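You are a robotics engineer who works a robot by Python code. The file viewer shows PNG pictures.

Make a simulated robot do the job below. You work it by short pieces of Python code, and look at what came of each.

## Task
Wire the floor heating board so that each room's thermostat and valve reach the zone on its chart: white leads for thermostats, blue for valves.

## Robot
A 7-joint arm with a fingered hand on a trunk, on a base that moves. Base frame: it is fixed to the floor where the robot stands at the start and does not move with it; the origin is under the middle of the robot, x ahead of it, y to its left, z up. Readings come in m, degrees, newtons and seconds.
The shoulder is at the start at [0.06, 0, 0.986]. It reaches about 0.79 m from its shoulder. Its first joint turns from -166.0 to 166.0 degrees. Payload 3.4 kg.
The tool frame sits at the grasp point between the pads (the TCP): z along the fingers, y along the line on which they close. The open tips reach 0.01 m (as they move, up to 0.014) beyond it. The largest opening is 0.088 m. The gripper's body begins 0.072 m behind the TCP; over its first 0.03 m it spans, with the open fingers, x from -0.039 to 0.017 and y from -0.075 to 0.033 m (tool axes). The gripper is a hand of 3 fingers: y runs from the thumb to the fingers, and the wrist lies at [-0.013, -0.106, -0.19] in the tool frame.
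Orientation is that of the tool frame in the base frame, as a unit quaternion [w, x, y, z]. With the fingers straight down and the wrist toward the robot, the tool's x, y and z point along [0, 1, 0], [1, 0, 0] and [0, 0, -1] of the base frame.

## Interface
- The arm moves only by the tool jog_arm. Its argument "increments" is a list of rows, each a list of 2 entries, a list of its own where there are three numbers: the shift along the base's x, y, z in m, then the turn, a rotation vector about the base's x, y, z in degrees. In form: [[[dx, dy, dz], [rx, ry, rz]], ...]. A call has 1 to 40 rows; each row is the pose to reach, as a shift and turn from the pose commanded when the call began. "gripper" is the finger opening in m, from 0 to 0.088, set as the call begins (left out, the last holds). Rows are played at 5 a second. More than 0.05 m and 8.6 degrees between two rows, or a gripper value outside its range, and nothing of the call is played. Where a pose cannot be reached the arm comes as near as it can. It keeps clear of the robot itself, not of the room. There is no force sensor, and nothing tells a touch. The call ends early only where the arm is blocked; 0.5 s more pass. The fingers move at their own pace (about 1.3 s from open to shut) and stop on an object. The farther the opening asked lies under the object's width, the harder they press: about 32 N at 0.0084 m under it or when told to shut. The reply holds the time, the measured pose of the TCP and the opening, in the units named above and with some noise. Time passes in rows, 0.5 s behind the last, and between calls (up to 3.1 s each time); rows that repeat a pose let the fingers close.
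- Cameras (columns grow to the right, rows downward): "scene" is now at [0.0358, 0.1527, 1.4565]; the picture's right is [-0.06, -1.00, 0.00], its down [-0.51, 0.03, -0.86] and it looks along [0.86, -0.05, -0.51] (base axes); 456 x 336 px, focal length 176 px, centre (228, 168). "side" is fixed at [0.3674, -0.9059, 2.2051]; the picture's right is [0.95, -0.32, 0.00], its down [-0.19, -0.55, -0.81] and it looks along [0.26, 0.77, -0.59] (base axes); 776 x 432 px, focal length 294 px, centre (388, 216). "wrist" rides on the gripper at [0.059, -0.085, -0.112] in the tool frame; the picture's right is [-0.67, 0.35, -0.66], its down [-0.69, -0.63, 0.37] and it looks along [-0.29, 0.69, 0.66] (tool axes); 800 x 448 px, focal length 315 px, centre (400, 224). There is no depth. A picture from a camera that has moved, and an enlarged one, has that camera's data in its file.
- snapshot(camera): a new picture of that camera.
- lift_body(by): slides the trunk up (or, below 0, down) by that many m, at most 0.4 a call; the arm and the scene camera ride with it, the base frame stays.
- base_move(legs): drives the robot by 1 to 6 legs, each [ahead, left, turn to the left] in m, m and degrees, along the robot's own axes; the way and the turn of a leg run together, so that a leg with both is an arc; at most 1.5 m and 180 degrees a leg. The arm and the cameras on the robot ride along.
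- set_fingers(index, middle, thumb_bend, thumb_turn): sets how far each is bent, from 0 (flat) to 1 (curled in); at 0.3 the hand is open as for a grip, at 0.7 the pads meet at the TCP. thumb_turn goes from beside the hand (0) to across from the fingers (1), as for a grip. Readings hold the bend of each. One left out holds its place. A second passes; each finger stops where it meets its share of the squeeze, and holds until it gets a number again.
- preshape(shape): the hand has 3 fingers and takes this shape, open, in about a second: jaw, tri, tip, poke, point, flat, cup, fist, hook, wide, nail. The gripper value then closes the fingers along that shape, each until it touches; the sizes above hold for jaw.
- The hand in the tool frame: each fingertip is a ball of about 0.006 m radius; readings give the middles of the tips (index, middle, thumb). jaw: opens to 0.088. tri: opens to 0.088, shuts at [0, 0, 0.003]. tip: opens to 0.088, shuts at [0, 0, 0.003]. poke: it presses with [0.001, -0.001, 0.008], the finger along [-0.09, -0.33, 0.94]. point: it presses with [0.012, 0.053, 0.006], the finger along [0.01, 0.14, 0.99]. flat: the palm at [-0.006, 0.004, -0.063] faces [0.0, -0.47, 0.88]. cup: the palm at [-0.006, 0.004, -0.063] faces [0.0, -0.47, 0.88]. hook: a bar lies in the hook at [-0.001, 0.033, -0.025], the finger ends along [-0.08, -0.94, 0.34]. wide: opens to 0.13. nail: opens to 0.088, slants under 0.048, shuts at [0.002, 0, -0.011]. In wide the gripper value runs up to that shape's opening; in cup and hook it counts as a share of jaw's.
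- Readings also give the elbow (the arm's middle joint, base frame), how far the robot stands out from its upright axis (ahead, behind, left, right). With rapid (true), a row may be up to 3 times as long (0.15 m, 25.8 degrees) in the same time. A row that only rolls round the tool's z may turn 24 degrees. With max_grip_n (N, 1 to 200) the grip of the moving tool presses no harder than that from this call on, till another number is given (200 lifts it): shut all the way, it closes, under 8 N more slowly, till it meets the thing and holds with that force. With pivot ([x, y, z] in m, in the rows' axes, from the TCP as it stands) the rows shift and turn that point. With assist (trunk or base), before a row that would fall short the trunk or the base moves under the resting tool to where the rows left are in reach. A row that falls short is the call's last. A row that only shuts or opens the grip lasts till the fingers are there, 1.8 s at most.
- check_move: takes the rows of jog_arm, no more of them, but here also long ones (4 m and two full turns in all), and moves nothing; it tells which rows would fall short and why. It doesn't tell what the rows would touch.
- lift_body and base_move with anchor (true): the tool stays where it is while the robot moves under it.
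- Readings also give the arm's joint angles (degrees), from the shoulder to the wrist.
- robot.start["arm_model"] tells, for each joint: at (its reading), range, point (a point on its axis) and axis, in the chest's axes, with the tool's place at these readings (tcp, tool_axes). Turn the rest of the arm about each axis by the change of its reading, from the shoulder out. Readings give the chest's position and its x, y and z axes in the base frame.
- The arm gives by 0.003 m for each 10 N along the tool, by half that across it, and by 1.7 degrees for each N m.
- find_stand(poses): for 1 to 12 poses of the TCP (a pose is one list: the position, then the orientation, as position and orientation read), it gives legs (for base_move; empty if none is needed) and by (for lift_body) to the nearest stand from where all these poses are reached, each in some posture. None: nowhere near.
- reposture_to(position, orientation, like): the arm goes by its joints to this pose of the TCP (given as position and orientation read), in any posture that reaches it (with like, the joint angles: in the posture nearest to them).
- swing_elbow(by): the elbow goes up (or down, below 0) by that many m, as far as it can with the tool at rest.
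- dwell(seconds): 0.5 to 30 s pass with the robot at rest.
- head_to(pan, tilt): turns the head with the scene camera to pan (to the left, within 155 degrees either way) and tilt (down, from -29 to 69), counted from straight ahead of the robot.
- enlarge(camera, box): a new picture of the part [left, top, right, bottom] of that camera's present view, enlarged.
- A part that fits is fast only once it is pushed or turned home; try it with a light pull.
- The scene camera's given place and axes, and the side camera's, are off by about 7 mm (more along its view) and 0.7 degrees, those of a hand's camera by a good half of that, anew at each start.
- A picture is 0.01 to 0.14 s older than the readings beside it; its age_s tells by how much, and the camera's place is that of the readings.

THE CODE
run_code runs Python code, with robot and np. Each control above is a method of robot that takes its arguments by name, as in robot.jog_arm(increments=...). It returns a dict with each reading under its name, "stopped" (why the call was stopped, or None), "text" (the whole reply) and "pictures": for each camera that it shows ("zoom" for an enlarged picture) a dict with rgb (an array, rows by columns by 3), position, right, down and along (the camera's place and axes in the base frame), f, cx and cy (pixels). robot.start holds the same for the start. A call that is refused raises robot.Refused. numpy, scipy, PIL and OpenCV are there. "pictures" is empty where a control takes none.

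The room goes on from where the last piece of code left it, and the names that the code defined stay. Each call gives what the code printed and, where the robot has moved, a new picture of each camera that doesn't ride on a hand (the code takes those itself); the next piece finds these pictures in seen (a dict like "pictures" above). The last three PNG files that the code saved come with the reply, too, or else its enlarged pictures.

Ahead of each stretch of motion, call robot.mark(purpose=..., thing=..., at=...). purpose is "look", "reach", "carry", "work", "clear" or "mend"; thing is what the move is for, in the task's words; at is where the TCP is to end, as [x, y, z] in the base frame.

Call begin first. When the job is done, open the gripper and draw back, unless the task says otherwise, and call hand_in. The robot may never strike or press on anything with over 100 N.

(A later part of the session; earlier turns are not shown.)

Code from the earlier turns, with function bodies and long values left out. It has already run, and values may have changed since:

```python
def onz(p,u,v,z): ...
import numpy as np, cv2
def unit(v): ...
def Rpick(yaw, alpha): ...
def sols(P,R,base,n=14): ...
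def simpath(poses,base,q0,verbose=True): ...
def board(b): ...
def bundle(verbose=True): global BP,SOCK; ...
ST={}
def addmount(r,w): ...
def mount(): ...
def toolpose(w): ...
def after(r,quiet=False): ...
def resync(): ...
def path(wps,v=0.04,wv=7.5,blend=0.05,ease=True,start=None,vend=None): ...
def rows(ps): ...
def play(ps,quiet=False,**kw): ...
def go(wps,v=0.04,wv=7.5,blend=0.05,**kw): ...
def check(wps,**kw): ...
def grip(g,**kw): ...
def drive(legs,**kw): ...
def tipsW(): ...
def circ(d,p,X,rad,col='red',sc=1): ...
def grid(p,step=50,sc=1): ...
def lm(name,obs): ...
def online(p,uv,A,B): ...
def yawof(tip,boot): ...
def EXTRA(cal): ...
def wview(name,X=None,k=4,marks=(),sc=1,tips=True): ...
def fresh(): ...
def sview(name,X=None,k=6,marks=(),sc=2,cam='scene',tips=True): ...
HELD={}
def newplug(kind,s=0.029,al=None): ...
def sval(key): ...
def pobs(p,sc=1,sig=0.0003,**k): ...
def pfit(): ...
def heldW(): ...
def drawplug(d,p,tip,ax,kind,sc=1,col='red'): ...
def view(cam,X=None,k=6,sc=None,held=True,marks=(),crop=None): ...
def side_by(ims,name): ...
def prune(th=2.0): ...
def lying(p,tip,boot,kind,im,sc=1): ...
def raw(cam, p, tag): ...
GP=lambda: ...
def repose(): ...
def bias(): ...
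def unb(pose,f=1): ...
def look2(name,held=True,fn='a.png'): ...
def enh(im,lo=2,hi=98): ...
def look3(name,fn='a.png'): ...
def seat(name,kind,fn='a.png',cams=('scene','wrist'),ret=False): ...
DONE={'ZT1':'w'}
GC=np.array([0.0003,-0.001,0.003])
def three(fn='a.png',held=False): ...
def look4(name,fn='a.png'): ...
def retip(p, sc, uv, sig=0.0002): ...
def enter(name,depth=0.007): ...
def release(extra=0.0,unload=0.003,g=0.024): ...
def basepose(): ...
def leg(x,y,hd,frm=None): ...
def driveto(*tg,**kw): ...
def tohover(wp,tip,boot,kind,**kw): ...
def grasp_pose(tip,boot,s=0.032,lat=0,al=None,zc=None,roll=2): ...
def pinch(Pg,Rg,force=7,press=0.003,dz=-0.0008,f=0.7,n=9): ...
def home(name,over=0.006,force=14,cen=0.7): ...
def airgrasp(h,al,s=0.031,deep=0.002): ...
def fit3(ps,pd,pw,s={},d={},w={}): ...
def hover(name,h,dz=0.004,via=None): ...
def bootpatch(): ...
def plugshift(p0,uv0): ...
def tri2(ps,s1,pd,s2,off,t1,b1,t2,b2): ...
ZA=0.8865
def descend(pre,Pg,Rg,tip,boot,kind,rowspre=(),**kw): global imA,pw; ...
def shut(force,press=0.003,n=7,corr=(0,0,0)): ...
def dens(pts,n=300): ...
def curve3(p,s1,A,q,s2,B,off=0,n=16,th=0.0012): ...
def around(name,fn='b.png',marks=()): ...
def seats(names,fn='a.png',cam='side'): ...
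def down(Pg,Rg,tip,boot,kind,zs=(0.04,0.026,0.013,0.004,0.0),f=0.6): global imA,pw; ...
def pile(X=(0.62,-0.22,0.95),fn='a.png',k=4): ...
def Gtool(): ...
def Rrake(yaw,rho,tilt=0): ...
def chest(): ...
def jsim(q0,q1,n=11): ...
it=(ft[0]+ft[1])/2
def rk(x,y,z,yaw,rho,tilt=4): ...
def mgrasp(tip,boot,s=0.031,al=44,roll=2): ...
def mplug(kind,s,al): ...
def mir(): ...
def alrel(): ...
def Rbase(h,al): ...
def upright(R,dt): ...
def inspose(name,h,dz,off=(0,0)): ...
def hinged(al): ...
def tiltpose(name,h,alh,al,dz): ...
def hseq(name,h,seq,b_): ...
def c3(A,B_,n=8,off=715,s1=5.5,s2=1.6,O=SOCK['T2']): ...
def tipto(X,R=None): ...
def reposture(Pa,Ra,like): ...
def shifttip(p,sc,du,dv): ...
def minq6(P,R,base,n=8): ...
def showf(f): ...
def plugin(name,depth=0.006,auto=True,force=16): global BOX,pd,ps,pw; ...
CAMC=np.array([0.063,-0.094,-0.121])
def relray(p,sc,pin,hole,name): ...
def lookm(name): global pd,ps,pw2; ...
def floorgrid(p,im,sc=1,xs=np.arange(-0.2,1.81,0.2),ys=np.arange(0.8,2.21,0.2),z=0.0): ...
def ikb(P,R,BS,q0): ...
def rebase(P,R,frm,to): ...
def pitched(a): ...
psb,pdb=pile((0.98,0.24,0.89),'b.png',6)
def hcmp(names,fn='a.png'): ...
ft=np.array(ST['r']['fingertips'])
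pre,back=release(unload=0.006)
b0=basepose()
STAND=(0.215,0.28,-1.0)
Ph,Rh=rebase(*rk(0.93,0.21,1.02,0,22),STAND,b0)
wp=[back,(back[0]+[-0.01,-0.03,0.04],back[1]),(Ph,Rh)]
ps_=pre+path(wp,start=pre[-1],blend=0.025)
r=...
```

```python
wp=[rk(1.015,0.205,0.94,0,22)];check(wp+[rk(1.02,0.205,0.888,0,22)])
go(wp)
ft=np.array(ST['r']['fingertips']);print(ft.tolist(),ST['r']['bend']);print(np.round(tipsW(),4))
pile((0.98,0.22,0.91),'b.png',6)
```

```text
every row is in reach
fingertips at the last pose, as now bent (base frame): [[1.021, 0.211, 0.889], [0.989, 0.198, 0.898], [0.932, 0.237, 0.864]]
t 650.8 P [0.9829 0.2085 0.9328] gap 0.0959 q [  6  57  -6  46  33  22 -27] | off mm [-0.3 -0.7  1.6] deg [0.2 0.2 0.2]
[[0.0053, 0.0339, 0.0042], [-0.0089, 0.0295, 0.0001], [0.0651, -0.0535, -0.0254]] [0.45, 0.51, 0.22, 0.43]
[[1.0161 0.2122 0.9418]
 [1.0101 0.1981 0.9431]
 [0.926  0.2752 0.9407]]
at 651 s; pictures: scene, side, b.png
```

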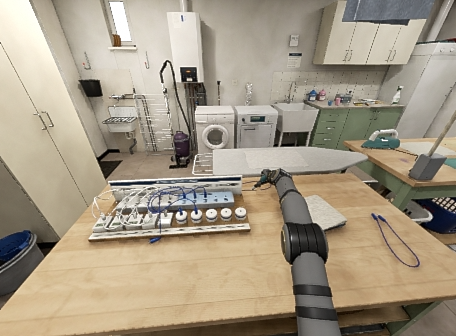

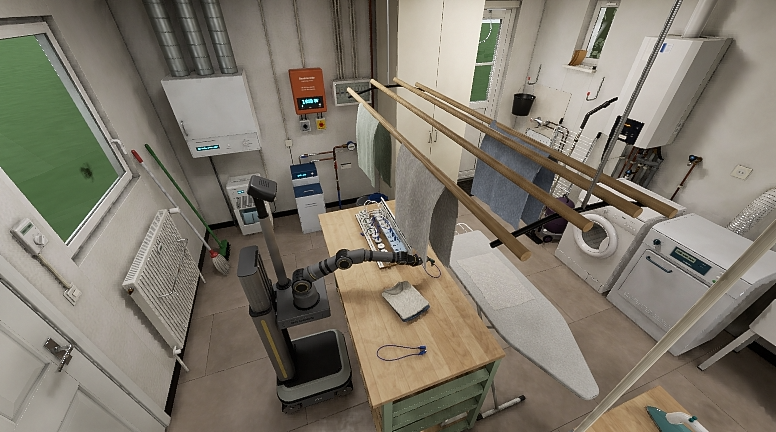

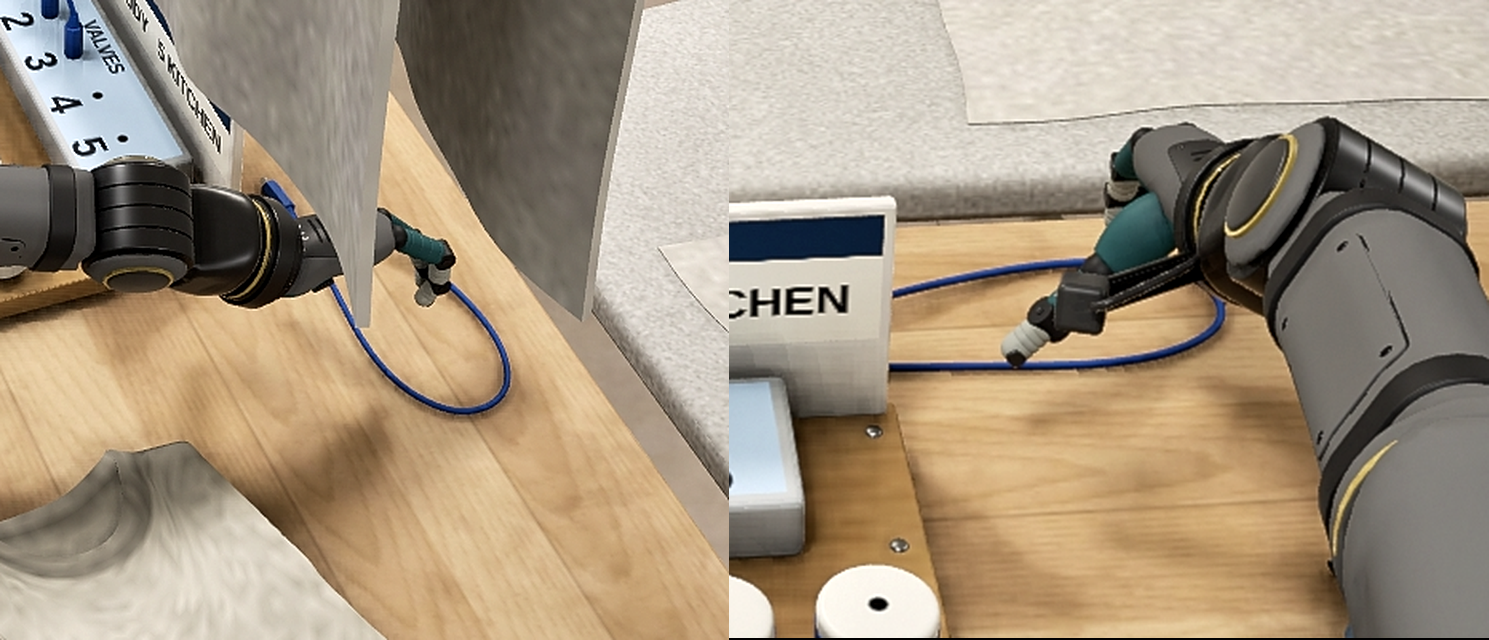

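```python
go([rk(1.022,0.203,0.8865,0,22)],v=0.012)
ft=np.array(ST['r']['fingertips']);print(ft.tolist(),ST['r']['bend']);print(np.round(tipsW(),4))
pile((0.98,0.22,0.91),'b.png',6)
```

```text
t 652.6 P [0.9911 0.2058 0.8781] gap 0.1157 q [  8  64  -2  43  34  17 -32] | off mm [ 0.9 -1.4  0.4] deg [0.2 0.1 0.1]
[[0.0053, 0.0339, 0.0042], [-0.0085, 0.0337, 0.003], [0.088, -0.0421, -0.0637]] [0.45, 0.45, 0.02, 0.13]
[[1.0243 0.2094 0.8872]
 [1.0232 0.1956 0.8873]
 [0.9314 0.2931 0.927 ]]
at 653 s; pictures: scene, side, b.png
```

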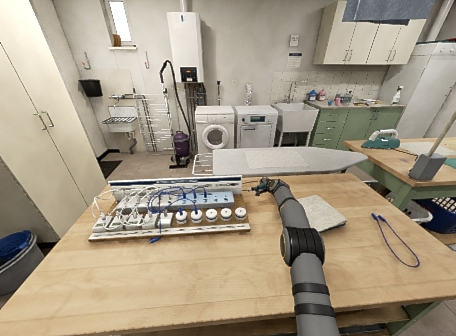

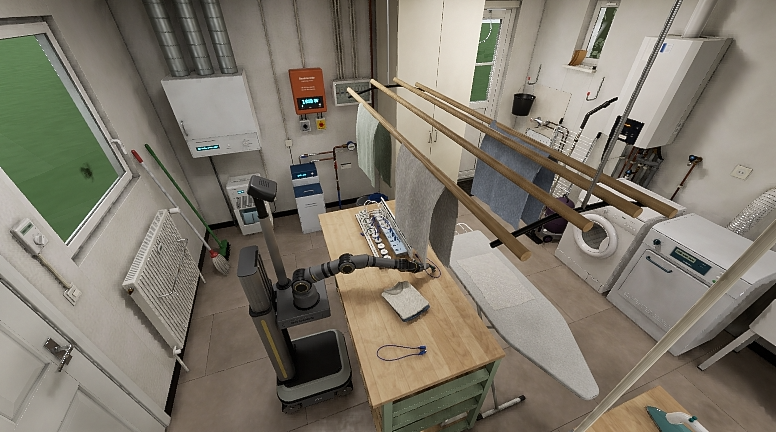

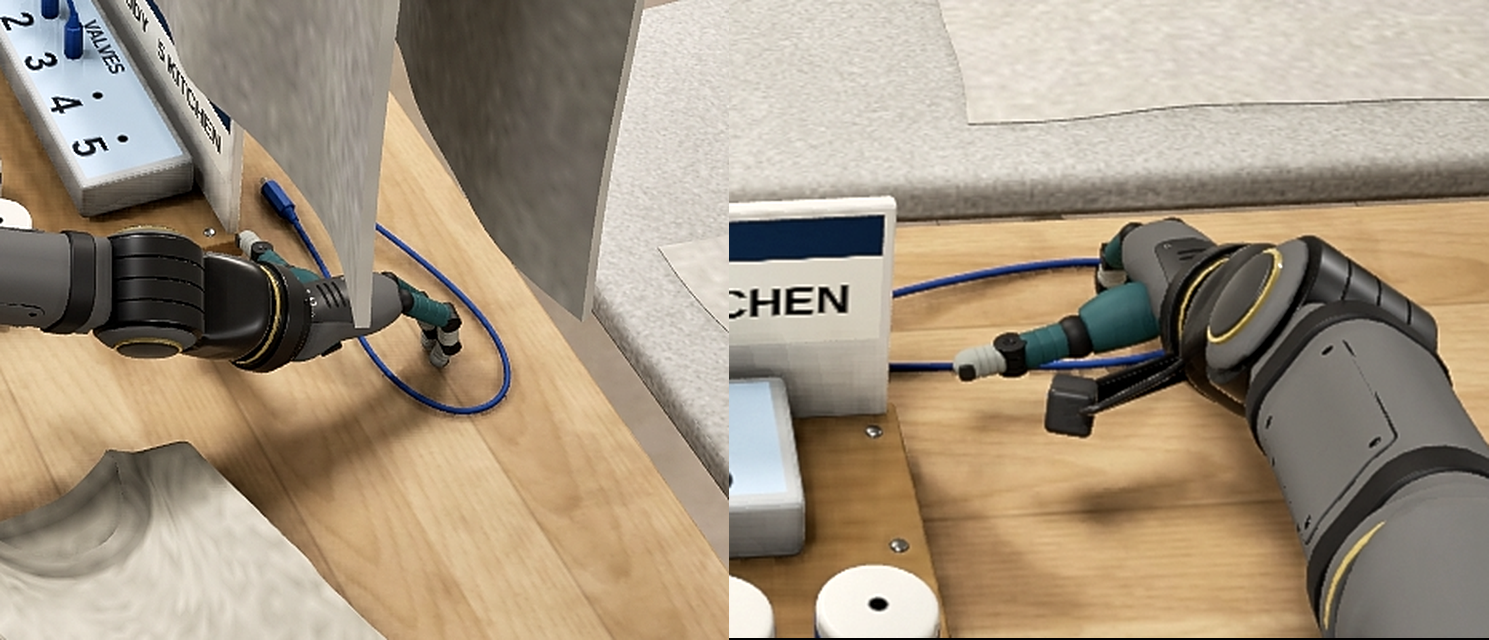

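```python
wp=[rk(0.96,0.21,0.886,0,20),rk(0.82,0.214,0.8855,0,12),rk(0.70,0.214,0.8855,5,4),rk(0.57,0.21,0.8855,28,-4)]
ps_=path(wp,v=0.022,blend=0.02);r=robot.check_move(increments=rows(ps_[:40]));print(len(ps_),r['text'][:300])
if 'every row' in r['text']:
    robot.mark(purpose='work',thing='blue lead',at=wp[-1][0].tolist());play(ps_)
    print(np.round(tipsW(),4))
    psb,pdb=pile((0.76,0.23,0.89),'b.png',4.5)
```

```text
22 every row is in reach
fingertips at the last pose, as now bent (base frame): [[0.567, 0.216, 0.886], [0.572, 0.203, 0.887], [0.469, 0.259, 0.962]]
t 658.0 P [0.5386 0.1984 0.8922] gap 0.1202 q [ 72 -18  33 141  53  53 -97] | off mm [-0.7 -0.2  0.6] deg [ 0.  -0.  -0.2]
[[0.5669 0.2173 0.8858]
 [0.5725 0.2046 0.8865]
 [0.4751 0.2647 0.9726]]
at 658 s; pictures: scene, side, b.png
```

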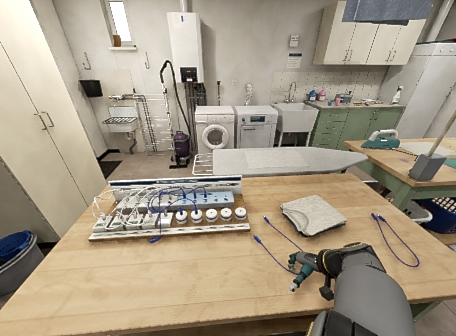

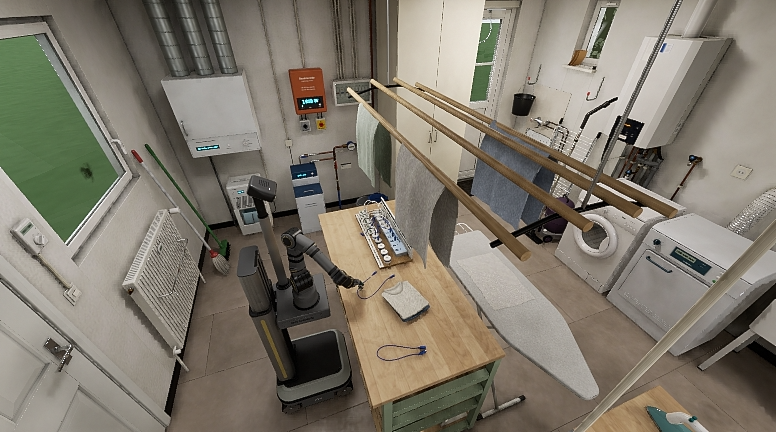

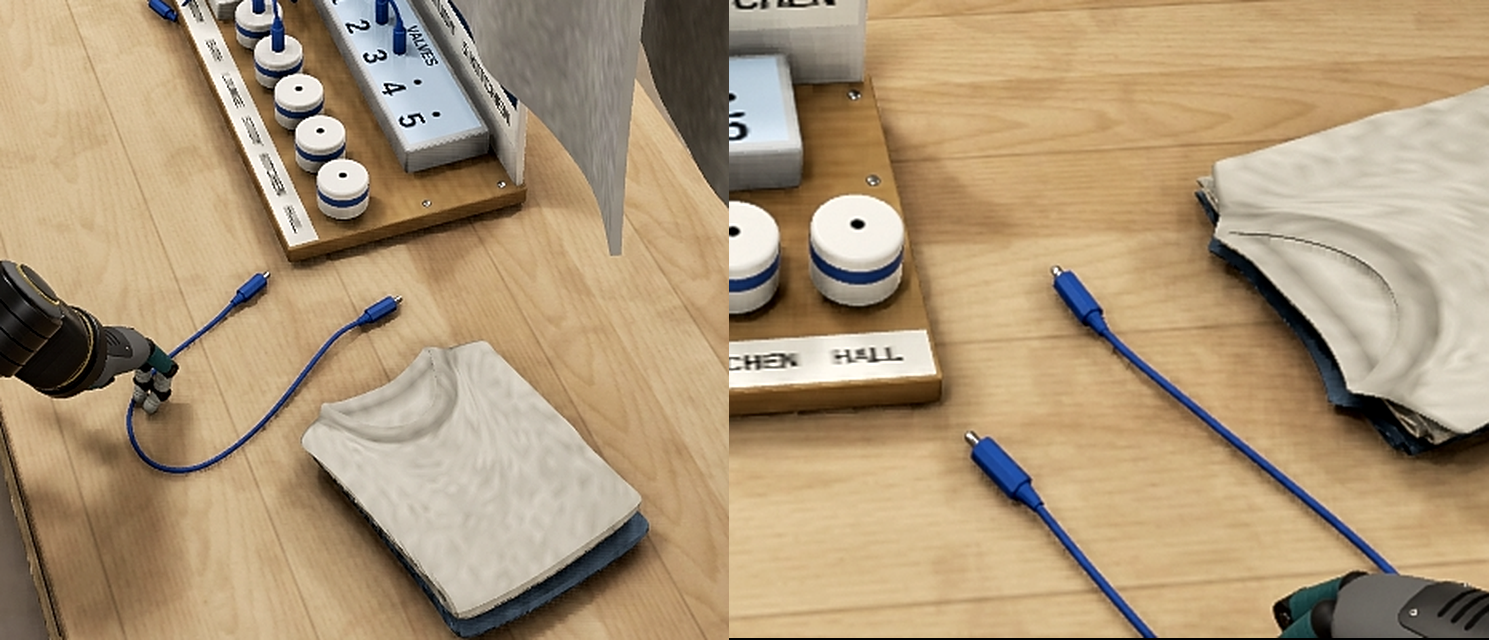

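```python
X=np.array([0.68,0.295,ZA])
ps,a=view('scene',X,crop=(120,120),sc=5,held=False);pd,c=view('side',X,crop=(75,75),sc=8,held=False)
tip,boot=tri2(psb,1.9,pdb,1.6,0,(968-729,434),(1037-729,505),(268,273),(235,302));tip[2]=boot[2]=ZA
a=enh(a,1,99.5);c=enh(c,1,99.5);lying(ps,tip,boot,'b',a,5);lying(pd,tip,boot,'b',c,8);side_by([a,c],'a.png')
Pg,Rg=grasp_pose(tip,boot,s=0.028,al=45)
ch=np.array(ST['r']['chest position']);b0=basepose();B=(ch[0],ch[1],ch[2],b0[2])
S_=[s for s in sols(Pg,Rg,B,n=24) if s[0][1]>0 and abs(s[0][0])<100]
for s in S_: print(s)
newplug('b',0.028,34);HELD['tip']=GC+HELD['d']*0.028;P1,R1=inspose('ZV4',60,0.028);HELD.clear()
carry=[(Pg+[-0.005,0.0,0.05],Rg),(np.array([0.62,0.43,1.06]),Rpick(-30,45)),(np.array([0.66,0.56,1.16]),Rpick(-85,25)),(np.array([0.78,0.54,1.13]),Rpick(-108,-25)),(P1+[-0.01,0.015,0.05],R1),(P1,R1)]
for s in S_[:3]:
    print('from',s[0]);simpath([('c%d'%i,*w) for i,w in enumerate(carry)],B,s[0])
```

```text
[0.7002 0.3098 0.8876] [0.6643 0.2874 0.8868] len 0.0424 yaw 32.0 err 0.4 0.4
([84, 75, 89, 110, -21, 57, -132], [0.33, 0.03, 1.05])
([84, 76, 90, 110, -23, 58, -131], [0.33, 0.03, 1.05])
([76, 114, 112, 110, -62, 81, -105], [0.36, 0.05, 0.89])
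([70, 36, 58, 110, 31, 60, -172], [0.36, 0.13, 1.18])
([70, 36, 58, 110, 31, 60, -172], [0.36, 0.13, 1.18])
([55, 28, 39, 110, -136, -66, -1], [0.37, 0.17, 1.2])
([41, 24, 22, 110, -129, -71, -6], [0.38, 0.2, 1.21])
([70, 36, 58, 110, 31, 60, -172], [0.36, 0.13, 1.18])
([27, 22, 6, 110, -124, -75, -9], [0.39, 0.22, 1.21])
([-22, 33, -52, 110, -105, -94, -17], [0.43, 0.31, 1.19])
([70, 36, 58, 110, 31, 60, -172], [0.36, 0.13, 1.18])
([49, 26, 31, 110, -133, -69, -3], [0.38, 0.19, 1.21])
([25, 22, 4, 110, 56, 75, 171], [0.39, 0.23, 1.21])
([76, 43, 66, 110, 22, 57, -165], [0.35, 0.11, 1.17])
([84, 72, 87, 110, 163, -57, 45], [0.33, 0.04, 1.07])
([-37, 55, -77, 110, -87, -115, -20], [0.47, 0.39, 1.13])
from [84, 75, 89, 110, -21, 57, -132]
  c0         [  85   72   96  109  -19   62 -127] err 0.000 elbow [0.32 0.04 1.07]
  c1         [ 99  36 147 129 -66  44   3] err 0.005 elbow [0.27 0.15 1.21]
  c2         [102 -38 115  41   1  90  14] err 0.000 elbow [0.34 0.44 1.18]
  c3         [111 -36 107  60  37  61  36] err 0.000 elbow [0.36 0.42 1.19]
  c4         [128 -33 126  87  89  24  -2] err 0.000 elbow [0.4  0.39 1.19]
  c5         [127 -43 121  89 110  30 -16] err 0.000 elbow [0.41 0.41 1.16]
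from [84, 76, 90, 110, -23, 58, -131]
  c0         [  85   73   97  109  -21   62 -126] err 0.000 elbow [0.33 0.04 1.06]
  c1         [ 99  36 147 129 -66  44   3] err 0.004 elbow [0.27 0.15 1.21]
  c2         [102 -38 115  41   1  90  14] err 0.000 elbow [0.34 0.44 1.18]
  c3         [111 -36 107  60  37  61  36] err 0.000 elbow [0.36 0.42 1.19]
  c4         [128 -33 126  87  89  24  -2] err 0.000 elbow [0.4  0.39 1.19]
  c5         [127 -43 121  89 110  30 -16] err 0.000 elbow [0.41 0.41 1.16]
from [76, 114, 112, 110, -62, 81, -105]
  c0         [  78  100  112  109  -49   75 -106] err 0.000 elbow [0.35 0.03 0.96]
  c1         [ 94  38 144 129 -69  47   5] err 0.000 elbow [0.28 0.14 1.21]
  c2         [102 -38 115  41   2  90  14] err 0.000 elbow [0.34 0.44 1.18]
  c3         [111 -36 107  60  37  61  35] err 0.000 elbow [0.36 0.42 1.19]
  c4         [127 -33 126  87  89  24  -2] err 0.000 elbow [0.4  0.39 1.19]
  c5         [127 -43 121  89 110  30 -16] err 0.000 elbow [0.41 0.41 1.16]
at 658 s; pictures: a.png
```

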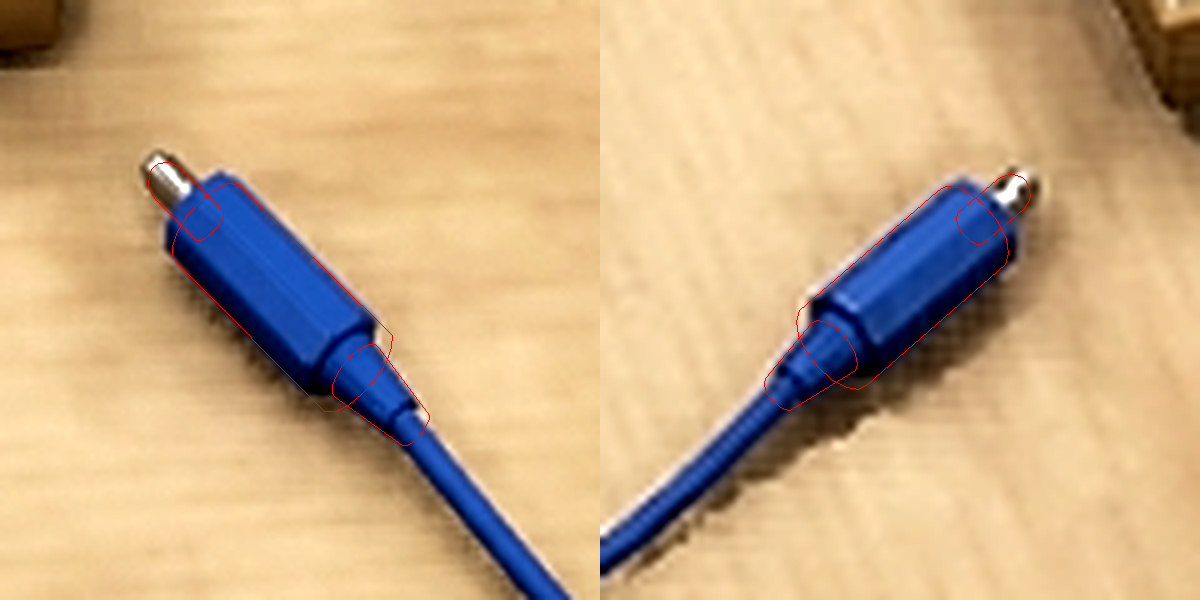

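```python
d_=unit(tip-boot);tip=tip+d_*0.0015;boot=tip-d_*0.046
Pg,Rg=grasp_pose(tip,boot,s=0.028,al=45)
carry=[(Pg+[-0.003,0.0,0.05],Rg),(np.array([0.68,0.42,1.07]),Rpick(-25,35)),(np.array([0.70,0.55,1.14]),Rpick(-85,15)),(np.array([0.79,0.54,1.12]),Rpick(-108,-28)),(P1+[-0.01,0.015,0.05],R1),(P1,R1)]
mid=(np.array([0.60,0.235,0.97]),Rpick(-35,12))
seq=[mid,(Pg+[0,0,0.05],Rg),(Pg,Rg)]+carry
simpath([('s%d'%i,*w) for i,w in enumerate(seq)],B,ST['r']['joint angles'])
print(robot.check_move(increments=rows(seq))['text'][:400])
print('flipped');simpath([('c%d'%i,*w) for i,w in enumerate(carry)],B,[41,24,22,110,-129,-71,-6])
```

```text
s0         [  64  -17   34  127   52   64 -113] err 0.000 elbow [0.27 0.33 1.24]
  s1         [  65   24   51  108   41   70 -172] err 0.003 elbow [0.35 0.18 1.21]
  s2         [  72   38   60  110   28   59 -170] err 0.000 elbow [0.36 0.12 1.18]
  s3         [  81   39   74  108   23   62 -160] err 0.000 elbow [0.33 0.12 1.18]
  s4         [120  17 145 112  -9  33 -50] err 0.000 elbow [0.27 0.23 1.24]
  s5         [107 -36 115  47  10  81  15] err 0.000 elbow [0.35 0.43 1.19]
  s6         [111 -36 107  63  41  57  34] err 0.000 elbow [0.37 0.42 1.19]
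  s7         [126 -34 124  87  90  25  -2] err 0.000 elbow [0.39 0.39 1.19]
  s8         [127 -43 120  89 110  30 -16] err 0.000 elbow [0.41 0.41 1.16]
every row is in reach
fingertips at the last pose, as now bent (base frame): [[0.918, 0.436, 0.991], [0.912, 0.429, 0.979], [0.848, 0.456, 1.105]]
flipped
  c0         [  41   17   21  108 -129  -77    0] err 0.000 elbow [0.36 0.22 1.23]
  c1         [  43  -23   48  112 -131  -43   87] err 0.000 elbow [0.23 0.36 1.23]
  c2         [ 109  -64   56   47 -107  -96  172] err 0.020 elbow [0.38 0.48 1.12]
  c3         [115 -64  66  62 -89 -79 172] err 0.111 elbow [0.4  0.47 1.11]
  c4         [123 -38 117  87 -86 -29 172] err 0.100 elbow [0.39 0.41 1.18]
  c5         [127 -43 121  89 -70 -30 164] err 0.000 elbow [0.41 0.41 1.16]
at 658 s; pictures: scene, side
```

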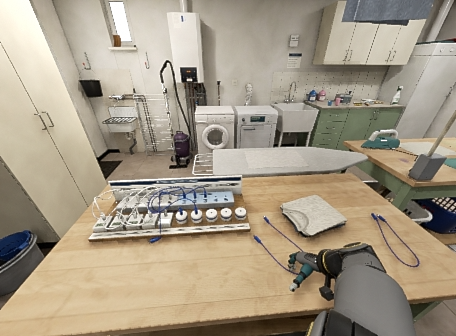

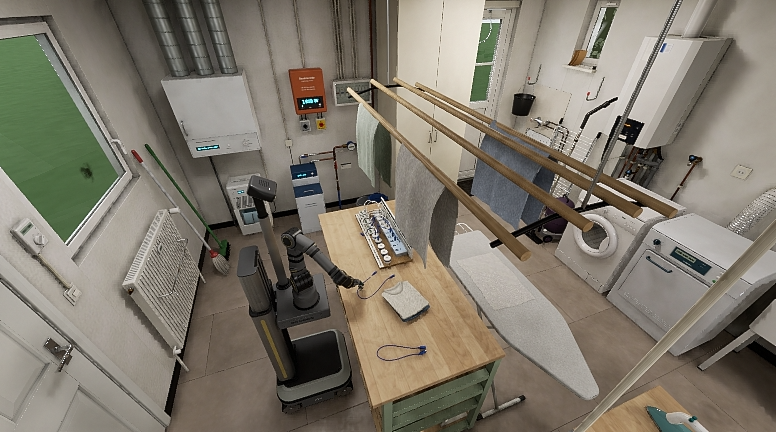

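```python
robot.mark(purpose='reach',thing='blue lead',at=Pg.tolist())
c0,R0=ST['cP'].copy(),ST['cR'].copy()
go([(c0+[0.006,0.003,0.04],R0),mid],blend=0.02)
r=robot.preshape(shape='tip');after(r);print(r['bend'])
pw=tohover([(Pg+[0,0,0.05],Rg)],tip,boot,'b',gripper=0.023,max_grip_n=9,wv=6);print(ST['r']['bend'])
```

```text
t 660.0 P [0.5994 0.233  0.9696] gap 0.1202 q [  64  -17   34  126   52   64 -113] | off mm [-0.6 -2.  -0.4] deg [-0.2  0.1 -0.1]
t 660.9 P [0.5993 0.233  0.9695] gap 0.0833 q [  64  -17   34  126   52   64 -113] | off mm [-0.7 -2.  -0.5] deg [-0.2  0.2 -0. ]
[0.31, 0.92, 0.33, 0.94]
t 664.3 P [0.6741 0.2944 0.94  ] gap 0.0234 q [  65   25   51  107   40   70 -172] | off mm [-1.6 -1.2  1.1] deg [-0.2  0.  -0.2]
[[0.0005, 0.0174, 0.0037], [-0.0067, -0.0031, -0.0395], [0.0, -0.0192, 0.0032]]
[0.59, 0.93, 0.6, 1.0]
at 664 s; pictures: scene, side, a.png
```

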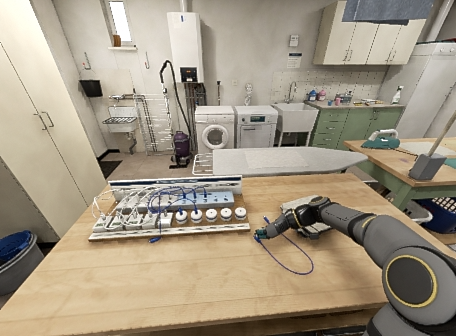

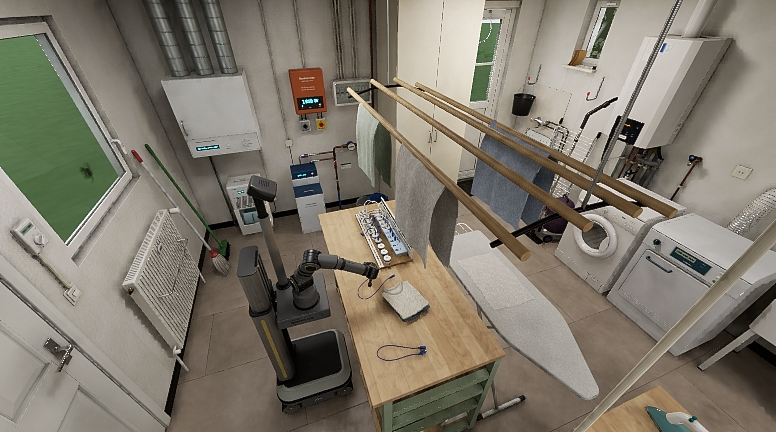

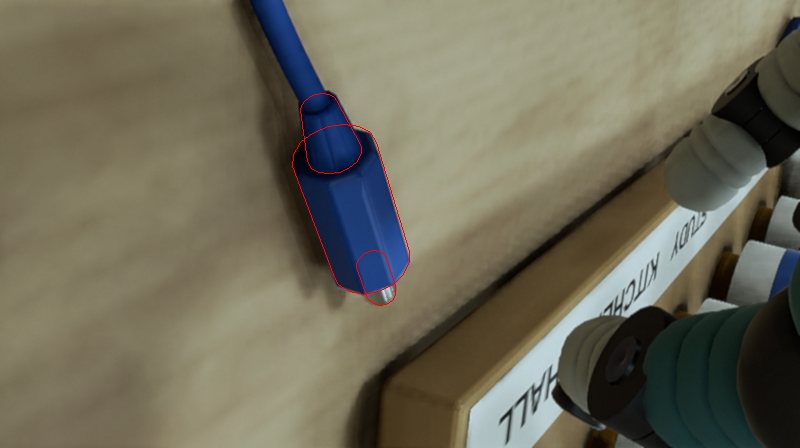

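```python
e=down(Pg,Rg,tip,boot,'b',zs=(0.034,0.018,0.006,0.0))
carry=[(Pg+[-0.003,0.0,0.05],Rg),(np.array([0.67,0.44,1.08]),Rpick(-10,48)),(np.array([0.67,0.62,1.19]),Rpick(-55,45)),(np.array([0.79,0.56,1.14]),Rpick(-100,-20)),(P1+[-0.01,0.02,0.055],R1),(P1,R1)]
ps_=path(carry,v=0.04,wv=7,blend=0.04);r=robot.check_move(increments=rows(ps_[:40]));print(len(ps_),r['text'][:300])
simpath([('c%d'%i,*w) for i,w in enumerate(carry)],B,ST['r']['joint angles'])
```

```text
t 665.7 P [0.6756 0.2957 0.8896] gap 0.0234 q [  68   36   56  110   32   61 -173] | off mm [-1.  -0.6  1.9] deg [-0.2  0.2 -0.3]
[0.6684 0.3117 0.8872] [0.6889 0.2823 0.8878] err [-0.   0.1  0.7]
33 every row is in reach
fingertips at the last pose, as now bent (base frame): [[0.901, 0.441, 0.987], [0.864, 0.417, 1.005], [0.87, 0.458, 0.985]]
  c0         [  79   36   70  108   27   64 -163] err 0.000 elbow [0.33 0.13 1.19]
  c1         [120  24 147 120  -3  23 -73] err 0.001 elbow [0.25 0.2  1.24]
  c2         [102 -40 124  33  -7  80 -11] err 0.000 elbow [0.34 0.45 1.17]
  c3         [125 -45 109  39  48  73  30] err 0.000 elbow [0.41 0.42 1.16]
  c4         [123 -37 118  86  92  28   1] err 0.000 elbow [0.39 0.41 1.18]
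  c5         [125 -45 117  89 111  32 -15] err 0.000 elbow [0.41 0.42 1.16]
at 666 s; pictures: scene, side, a.png
```

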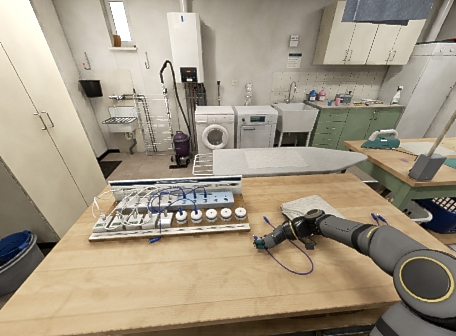

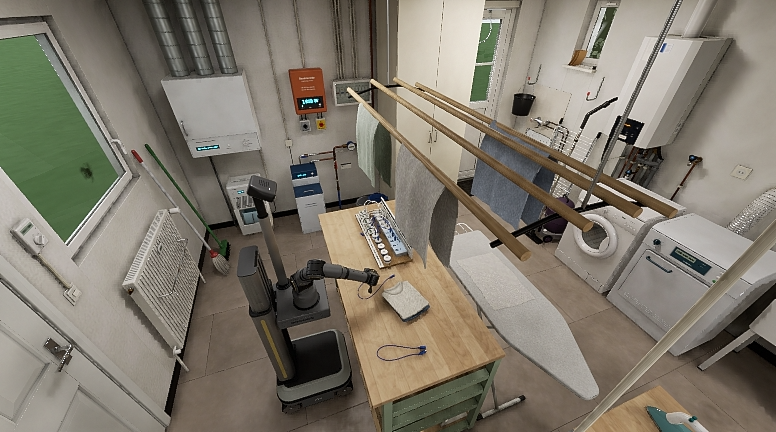

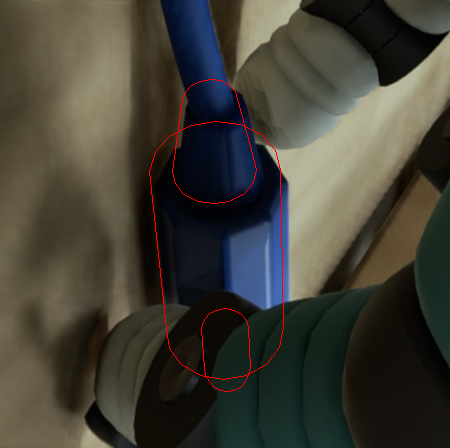

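```python
ok=shut(9,corr=(0.0005,0.0003,0))
if ok:
    newplug('b',0.028,36);P1,R1=inspose('ZV4',60,0.028)
    c0,R0=ST['cP'].copy(),ST['cR'].copy()
    carry=[(c0+[-0.003,0.0,0.05],R0)]+carry[1:4]+[(P1+[-0.01,0.02,0.055],R1),(P1,R1)]
    ps_=path(carry,v=0.04,wv=7,blend=0.04);r=robot.check_move(increments=rows(ps_[:40]));print(len(ps_),r['text'][:100])
    if 'every row' in r['text']:
        robot.mark(purpose='carry',thing='blue lead',at=P1.tolist());play(ps_)
        ft=np.array(ST['r']['fingertips']);print('gap',np.linalg.norm(ft[0]-ft[2]))
        pile((0.76,0.48,0.95),'b.png',4);ps,pd,pw=three('c.png',held=True)
```

```text
t 668.4 P [0.6756 0.2949 0.8875] gap 0.0074 q [  74   43   65  109   22   58 -166] | off mm [-1.5 -1.7  2.8] deg [ 0.1  0.2 -0.3]
[[-0.0005, 0.0103, 0.0032], [-0.0072, -0.0022, -0.0491], [-0.0009, -0.0101, 0.0035]] [0.6724 0.3051 0.886 ] [0.6835 0.288  0.8852] gap 0.0204
33 every row is in reach
fingertips at the last pose, as now bent (base frame): [[0.894, 0.446, 0.988],
t 676.0 P [0.8852 0.4507 0.9878] gap 0.0080 q [132 -38 129  88 102  25 -16] | off mm [ 0.5  0.9 -1.2] deg [ 0.2 -0.2 -0.1]
gap 0.021405840324546947
at 677 s; pictures: scene, side, a.png, b.png, c.png
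```

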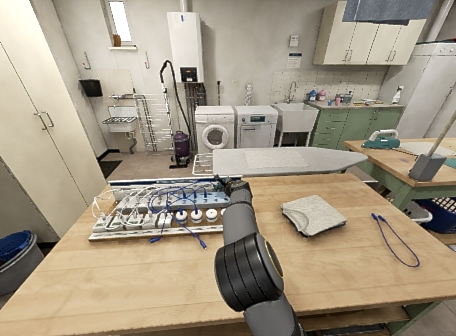

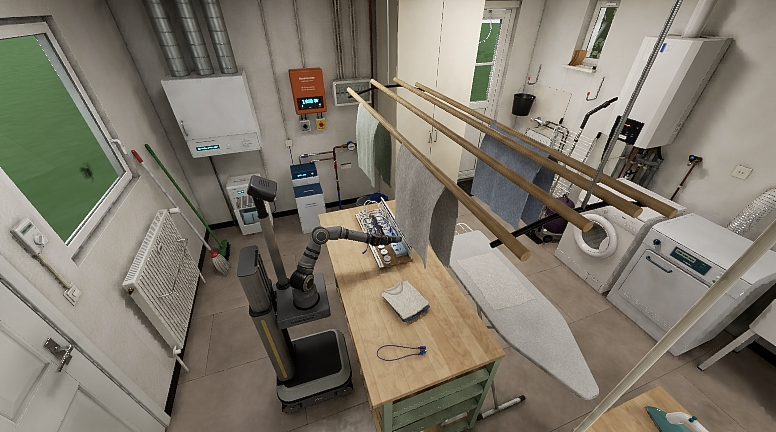

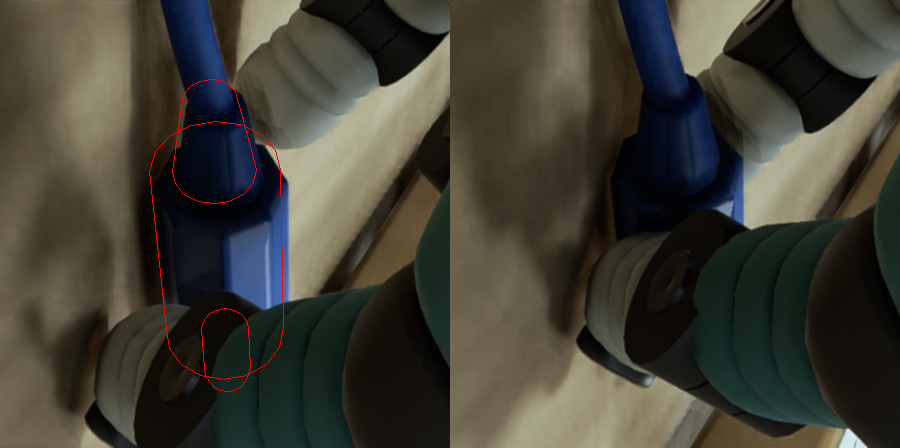

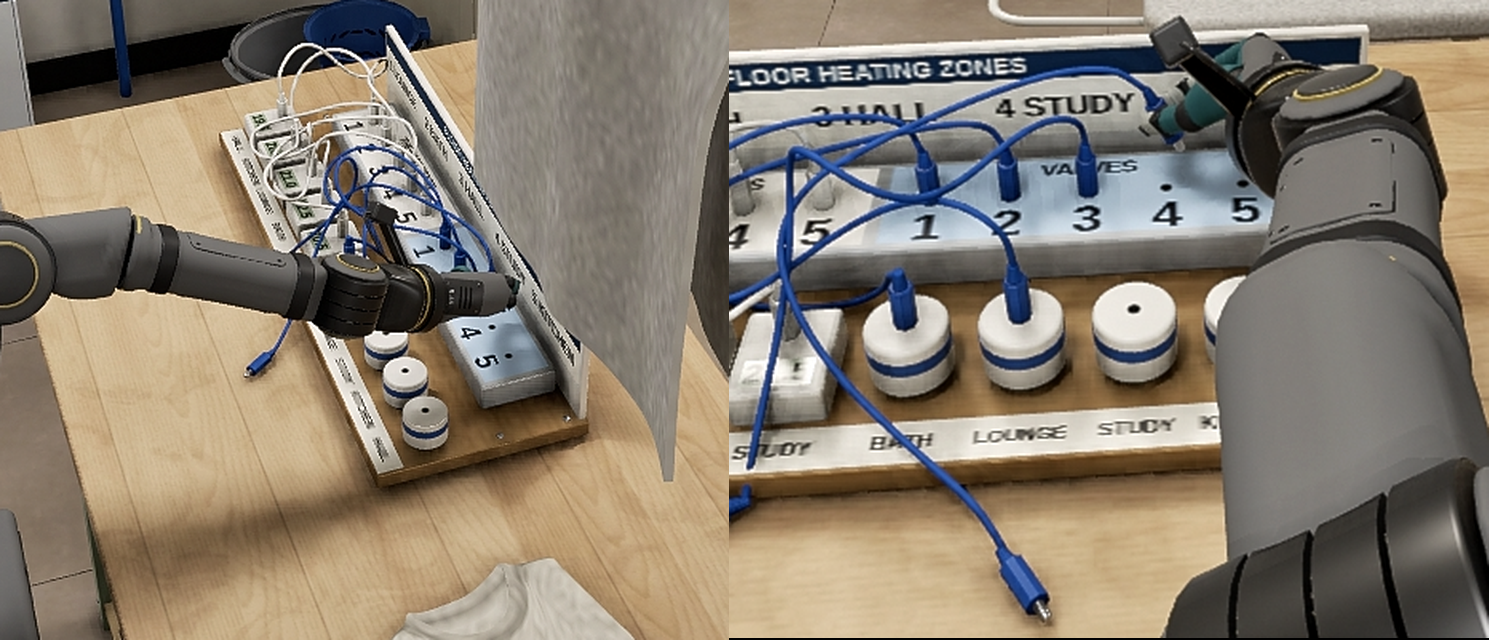

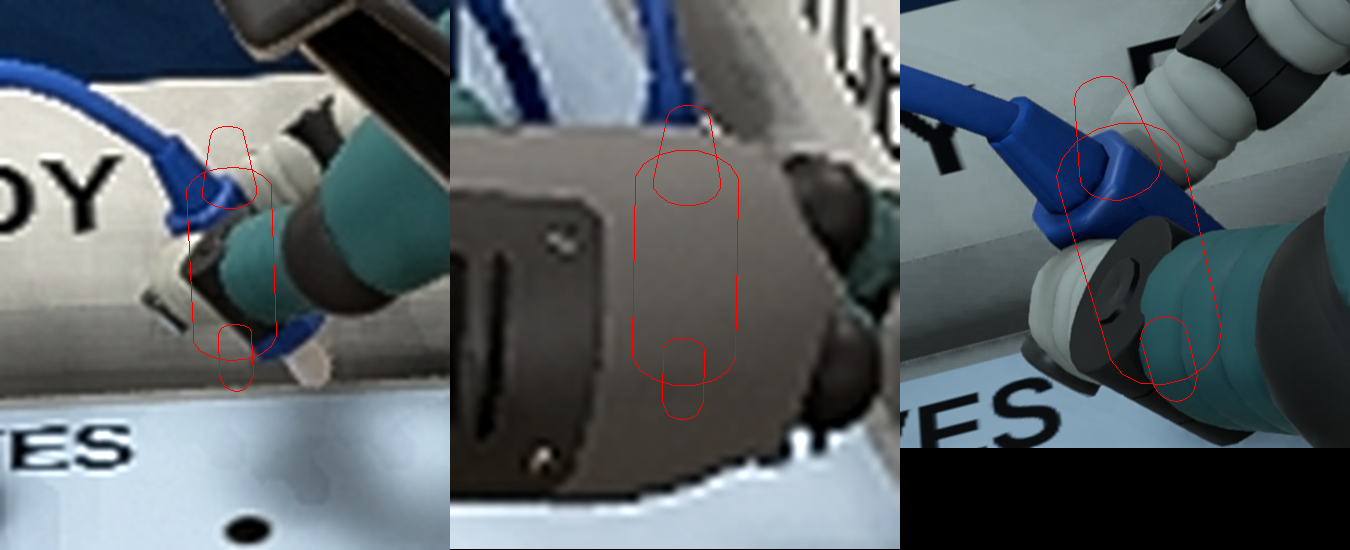

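```python
ps,pd,pw=three('c.png')
newplug('b',0.028,12)
fit3(ps,pd,pw,dict(tip=(317,380),boot=(165,150)),dict(boot=(218,92)),dict(boot=(110,117),rear=(178,186)))
print(alrel())
ps,pd,pw=three('c.png',held=True)
p,a=view('scene',np.array([0.78,0.62,0.97]),k=6,held=False,sc=2.2);p2,c=view('side',np.array([0.78,0.62,0.97]),k=6,held=False,crop=(200,246),sc=3);side_by([enh(a,0.5,99.8),enh(c,0.5,99.8)],'a.png')
```

```text
tip(tool) mm [-28.    4.2   9. ] sd [0.2 0.6 0.6] side 9.6 pitch 1.8 deg s 28.3 res [ 0.1  0.2  0.4 -0.9  0.7 -1.   0.2  2.1 -0.   0.1 -0.1 -0.4  0.1  2.1  0.2]
(array([0.8844, 0.4408, 0.9598]), array([-0.069 , -0.4513, -0.8897]))
10.193493972820997
at 677 s; pictures: c.png, a.png
```

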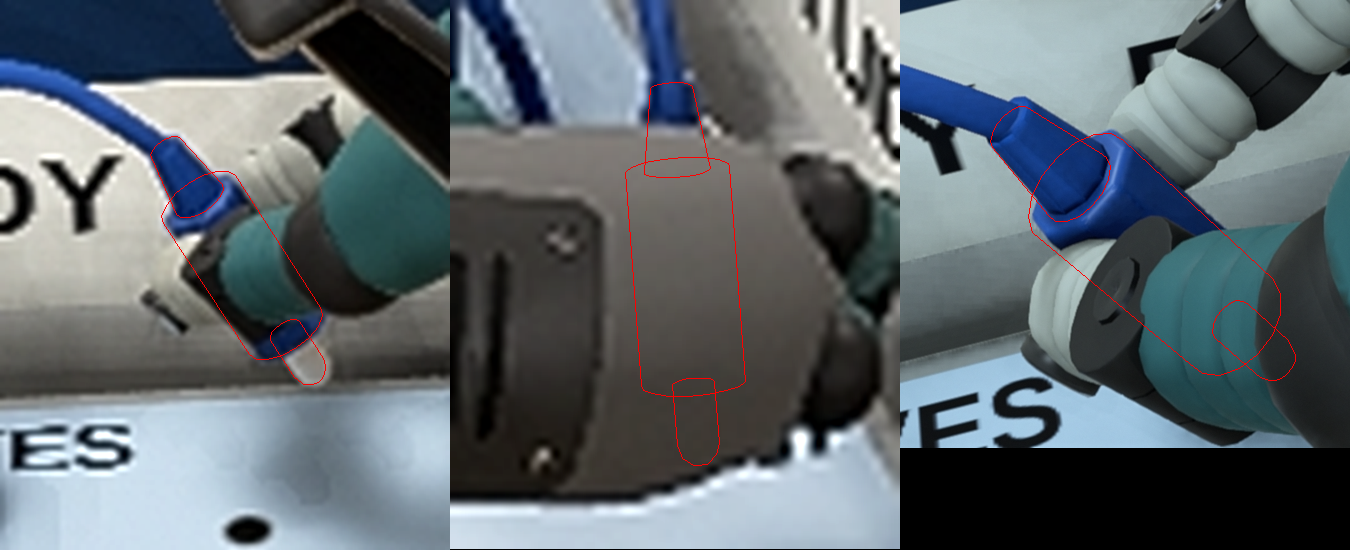

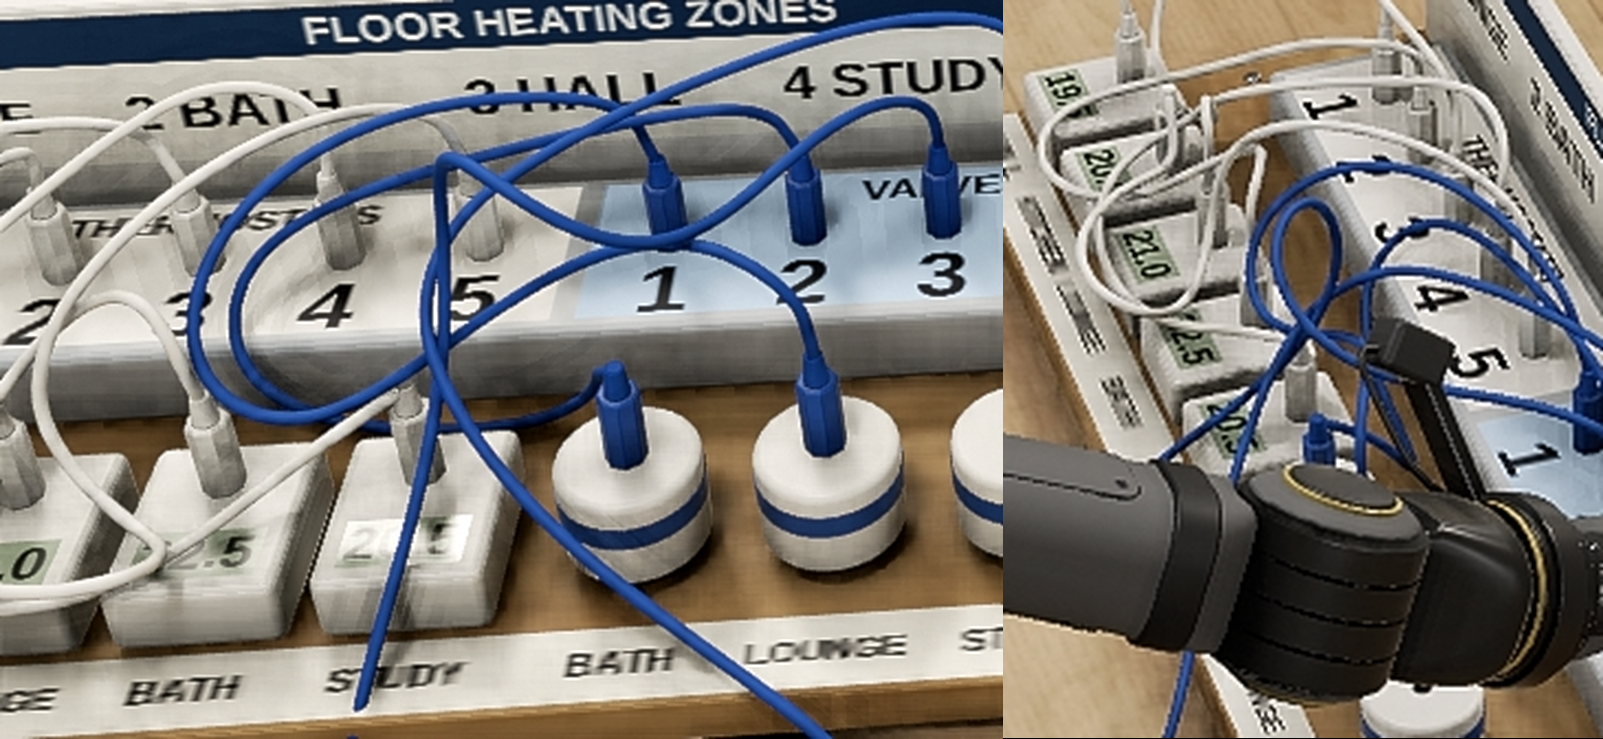

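```python
X=np.array([0.71,0.675,0.895])
p1,a=view('scene',X,crop=(120,100),sc=7,held=False);p2,c=view('side',X,crop=(70,70),sc=10,held=False)
side_by([enh(a,0.5,99.8),enh(c,0.5,99.8)],'a.png')
```

```text
at 677 s; pictures: a.png
```

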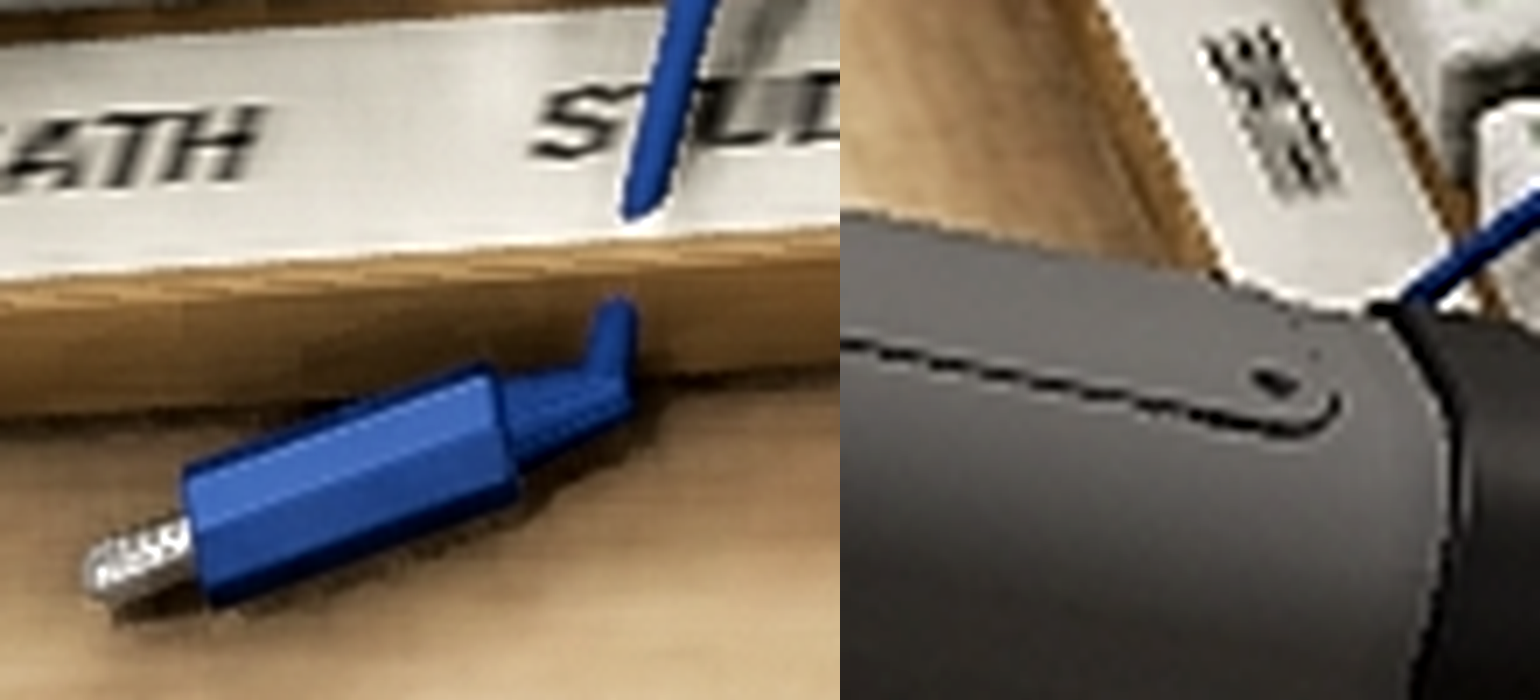

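```python
al0=alrel();dp,dR=bias();b_=np.array([dp[0]*.8,dp[1]*.8,0.0005])
wp=hseq('ZV4',60,[(25,al0,0.005)],b_)
check(wp+hseq('ZV4',60,[(25,al0,-0.004),(36,36,-0.005),(36,36,-0.016)],b_))
robot.mark(purpose='carry',thing='blue lead',at=wp[0][0].tolist())
go(wp,v=0.015,blend=0.012);print(ST['r']['fingertips'])
ps,pd,pw=three('c.png',held=True);ps3,pd3,pw3=ps,pd,pw;ps,pd,pw=look4('ZV4')
```

```text
every row is in reach
fingertips at the last pose, as now bent (base frame): [[0.894, 0.444, 0.942], [0.864, 0.411, 0.967], [0.875, 0.454, 0.945]]
t 678.4 P [0.887  0.4525 0.9646] gap 0.0090 q [131 -46 124  90 120  37 -14] | off mm [-0.9 -1.4  0.2] deg [-0.1 -0.1 -0.2]
[[-0.0005, 0.0103, 0.0032], [-0.0069, -0.0034, -0.0462], [-0.0022, -0.0102, 0.003]]
tip-hole mm [-1.3 -2.1  4.7] axis [-0.1211 -0.2215 -0.9676]
at 678 s; pictures: scene, side, c.png, a.png
```

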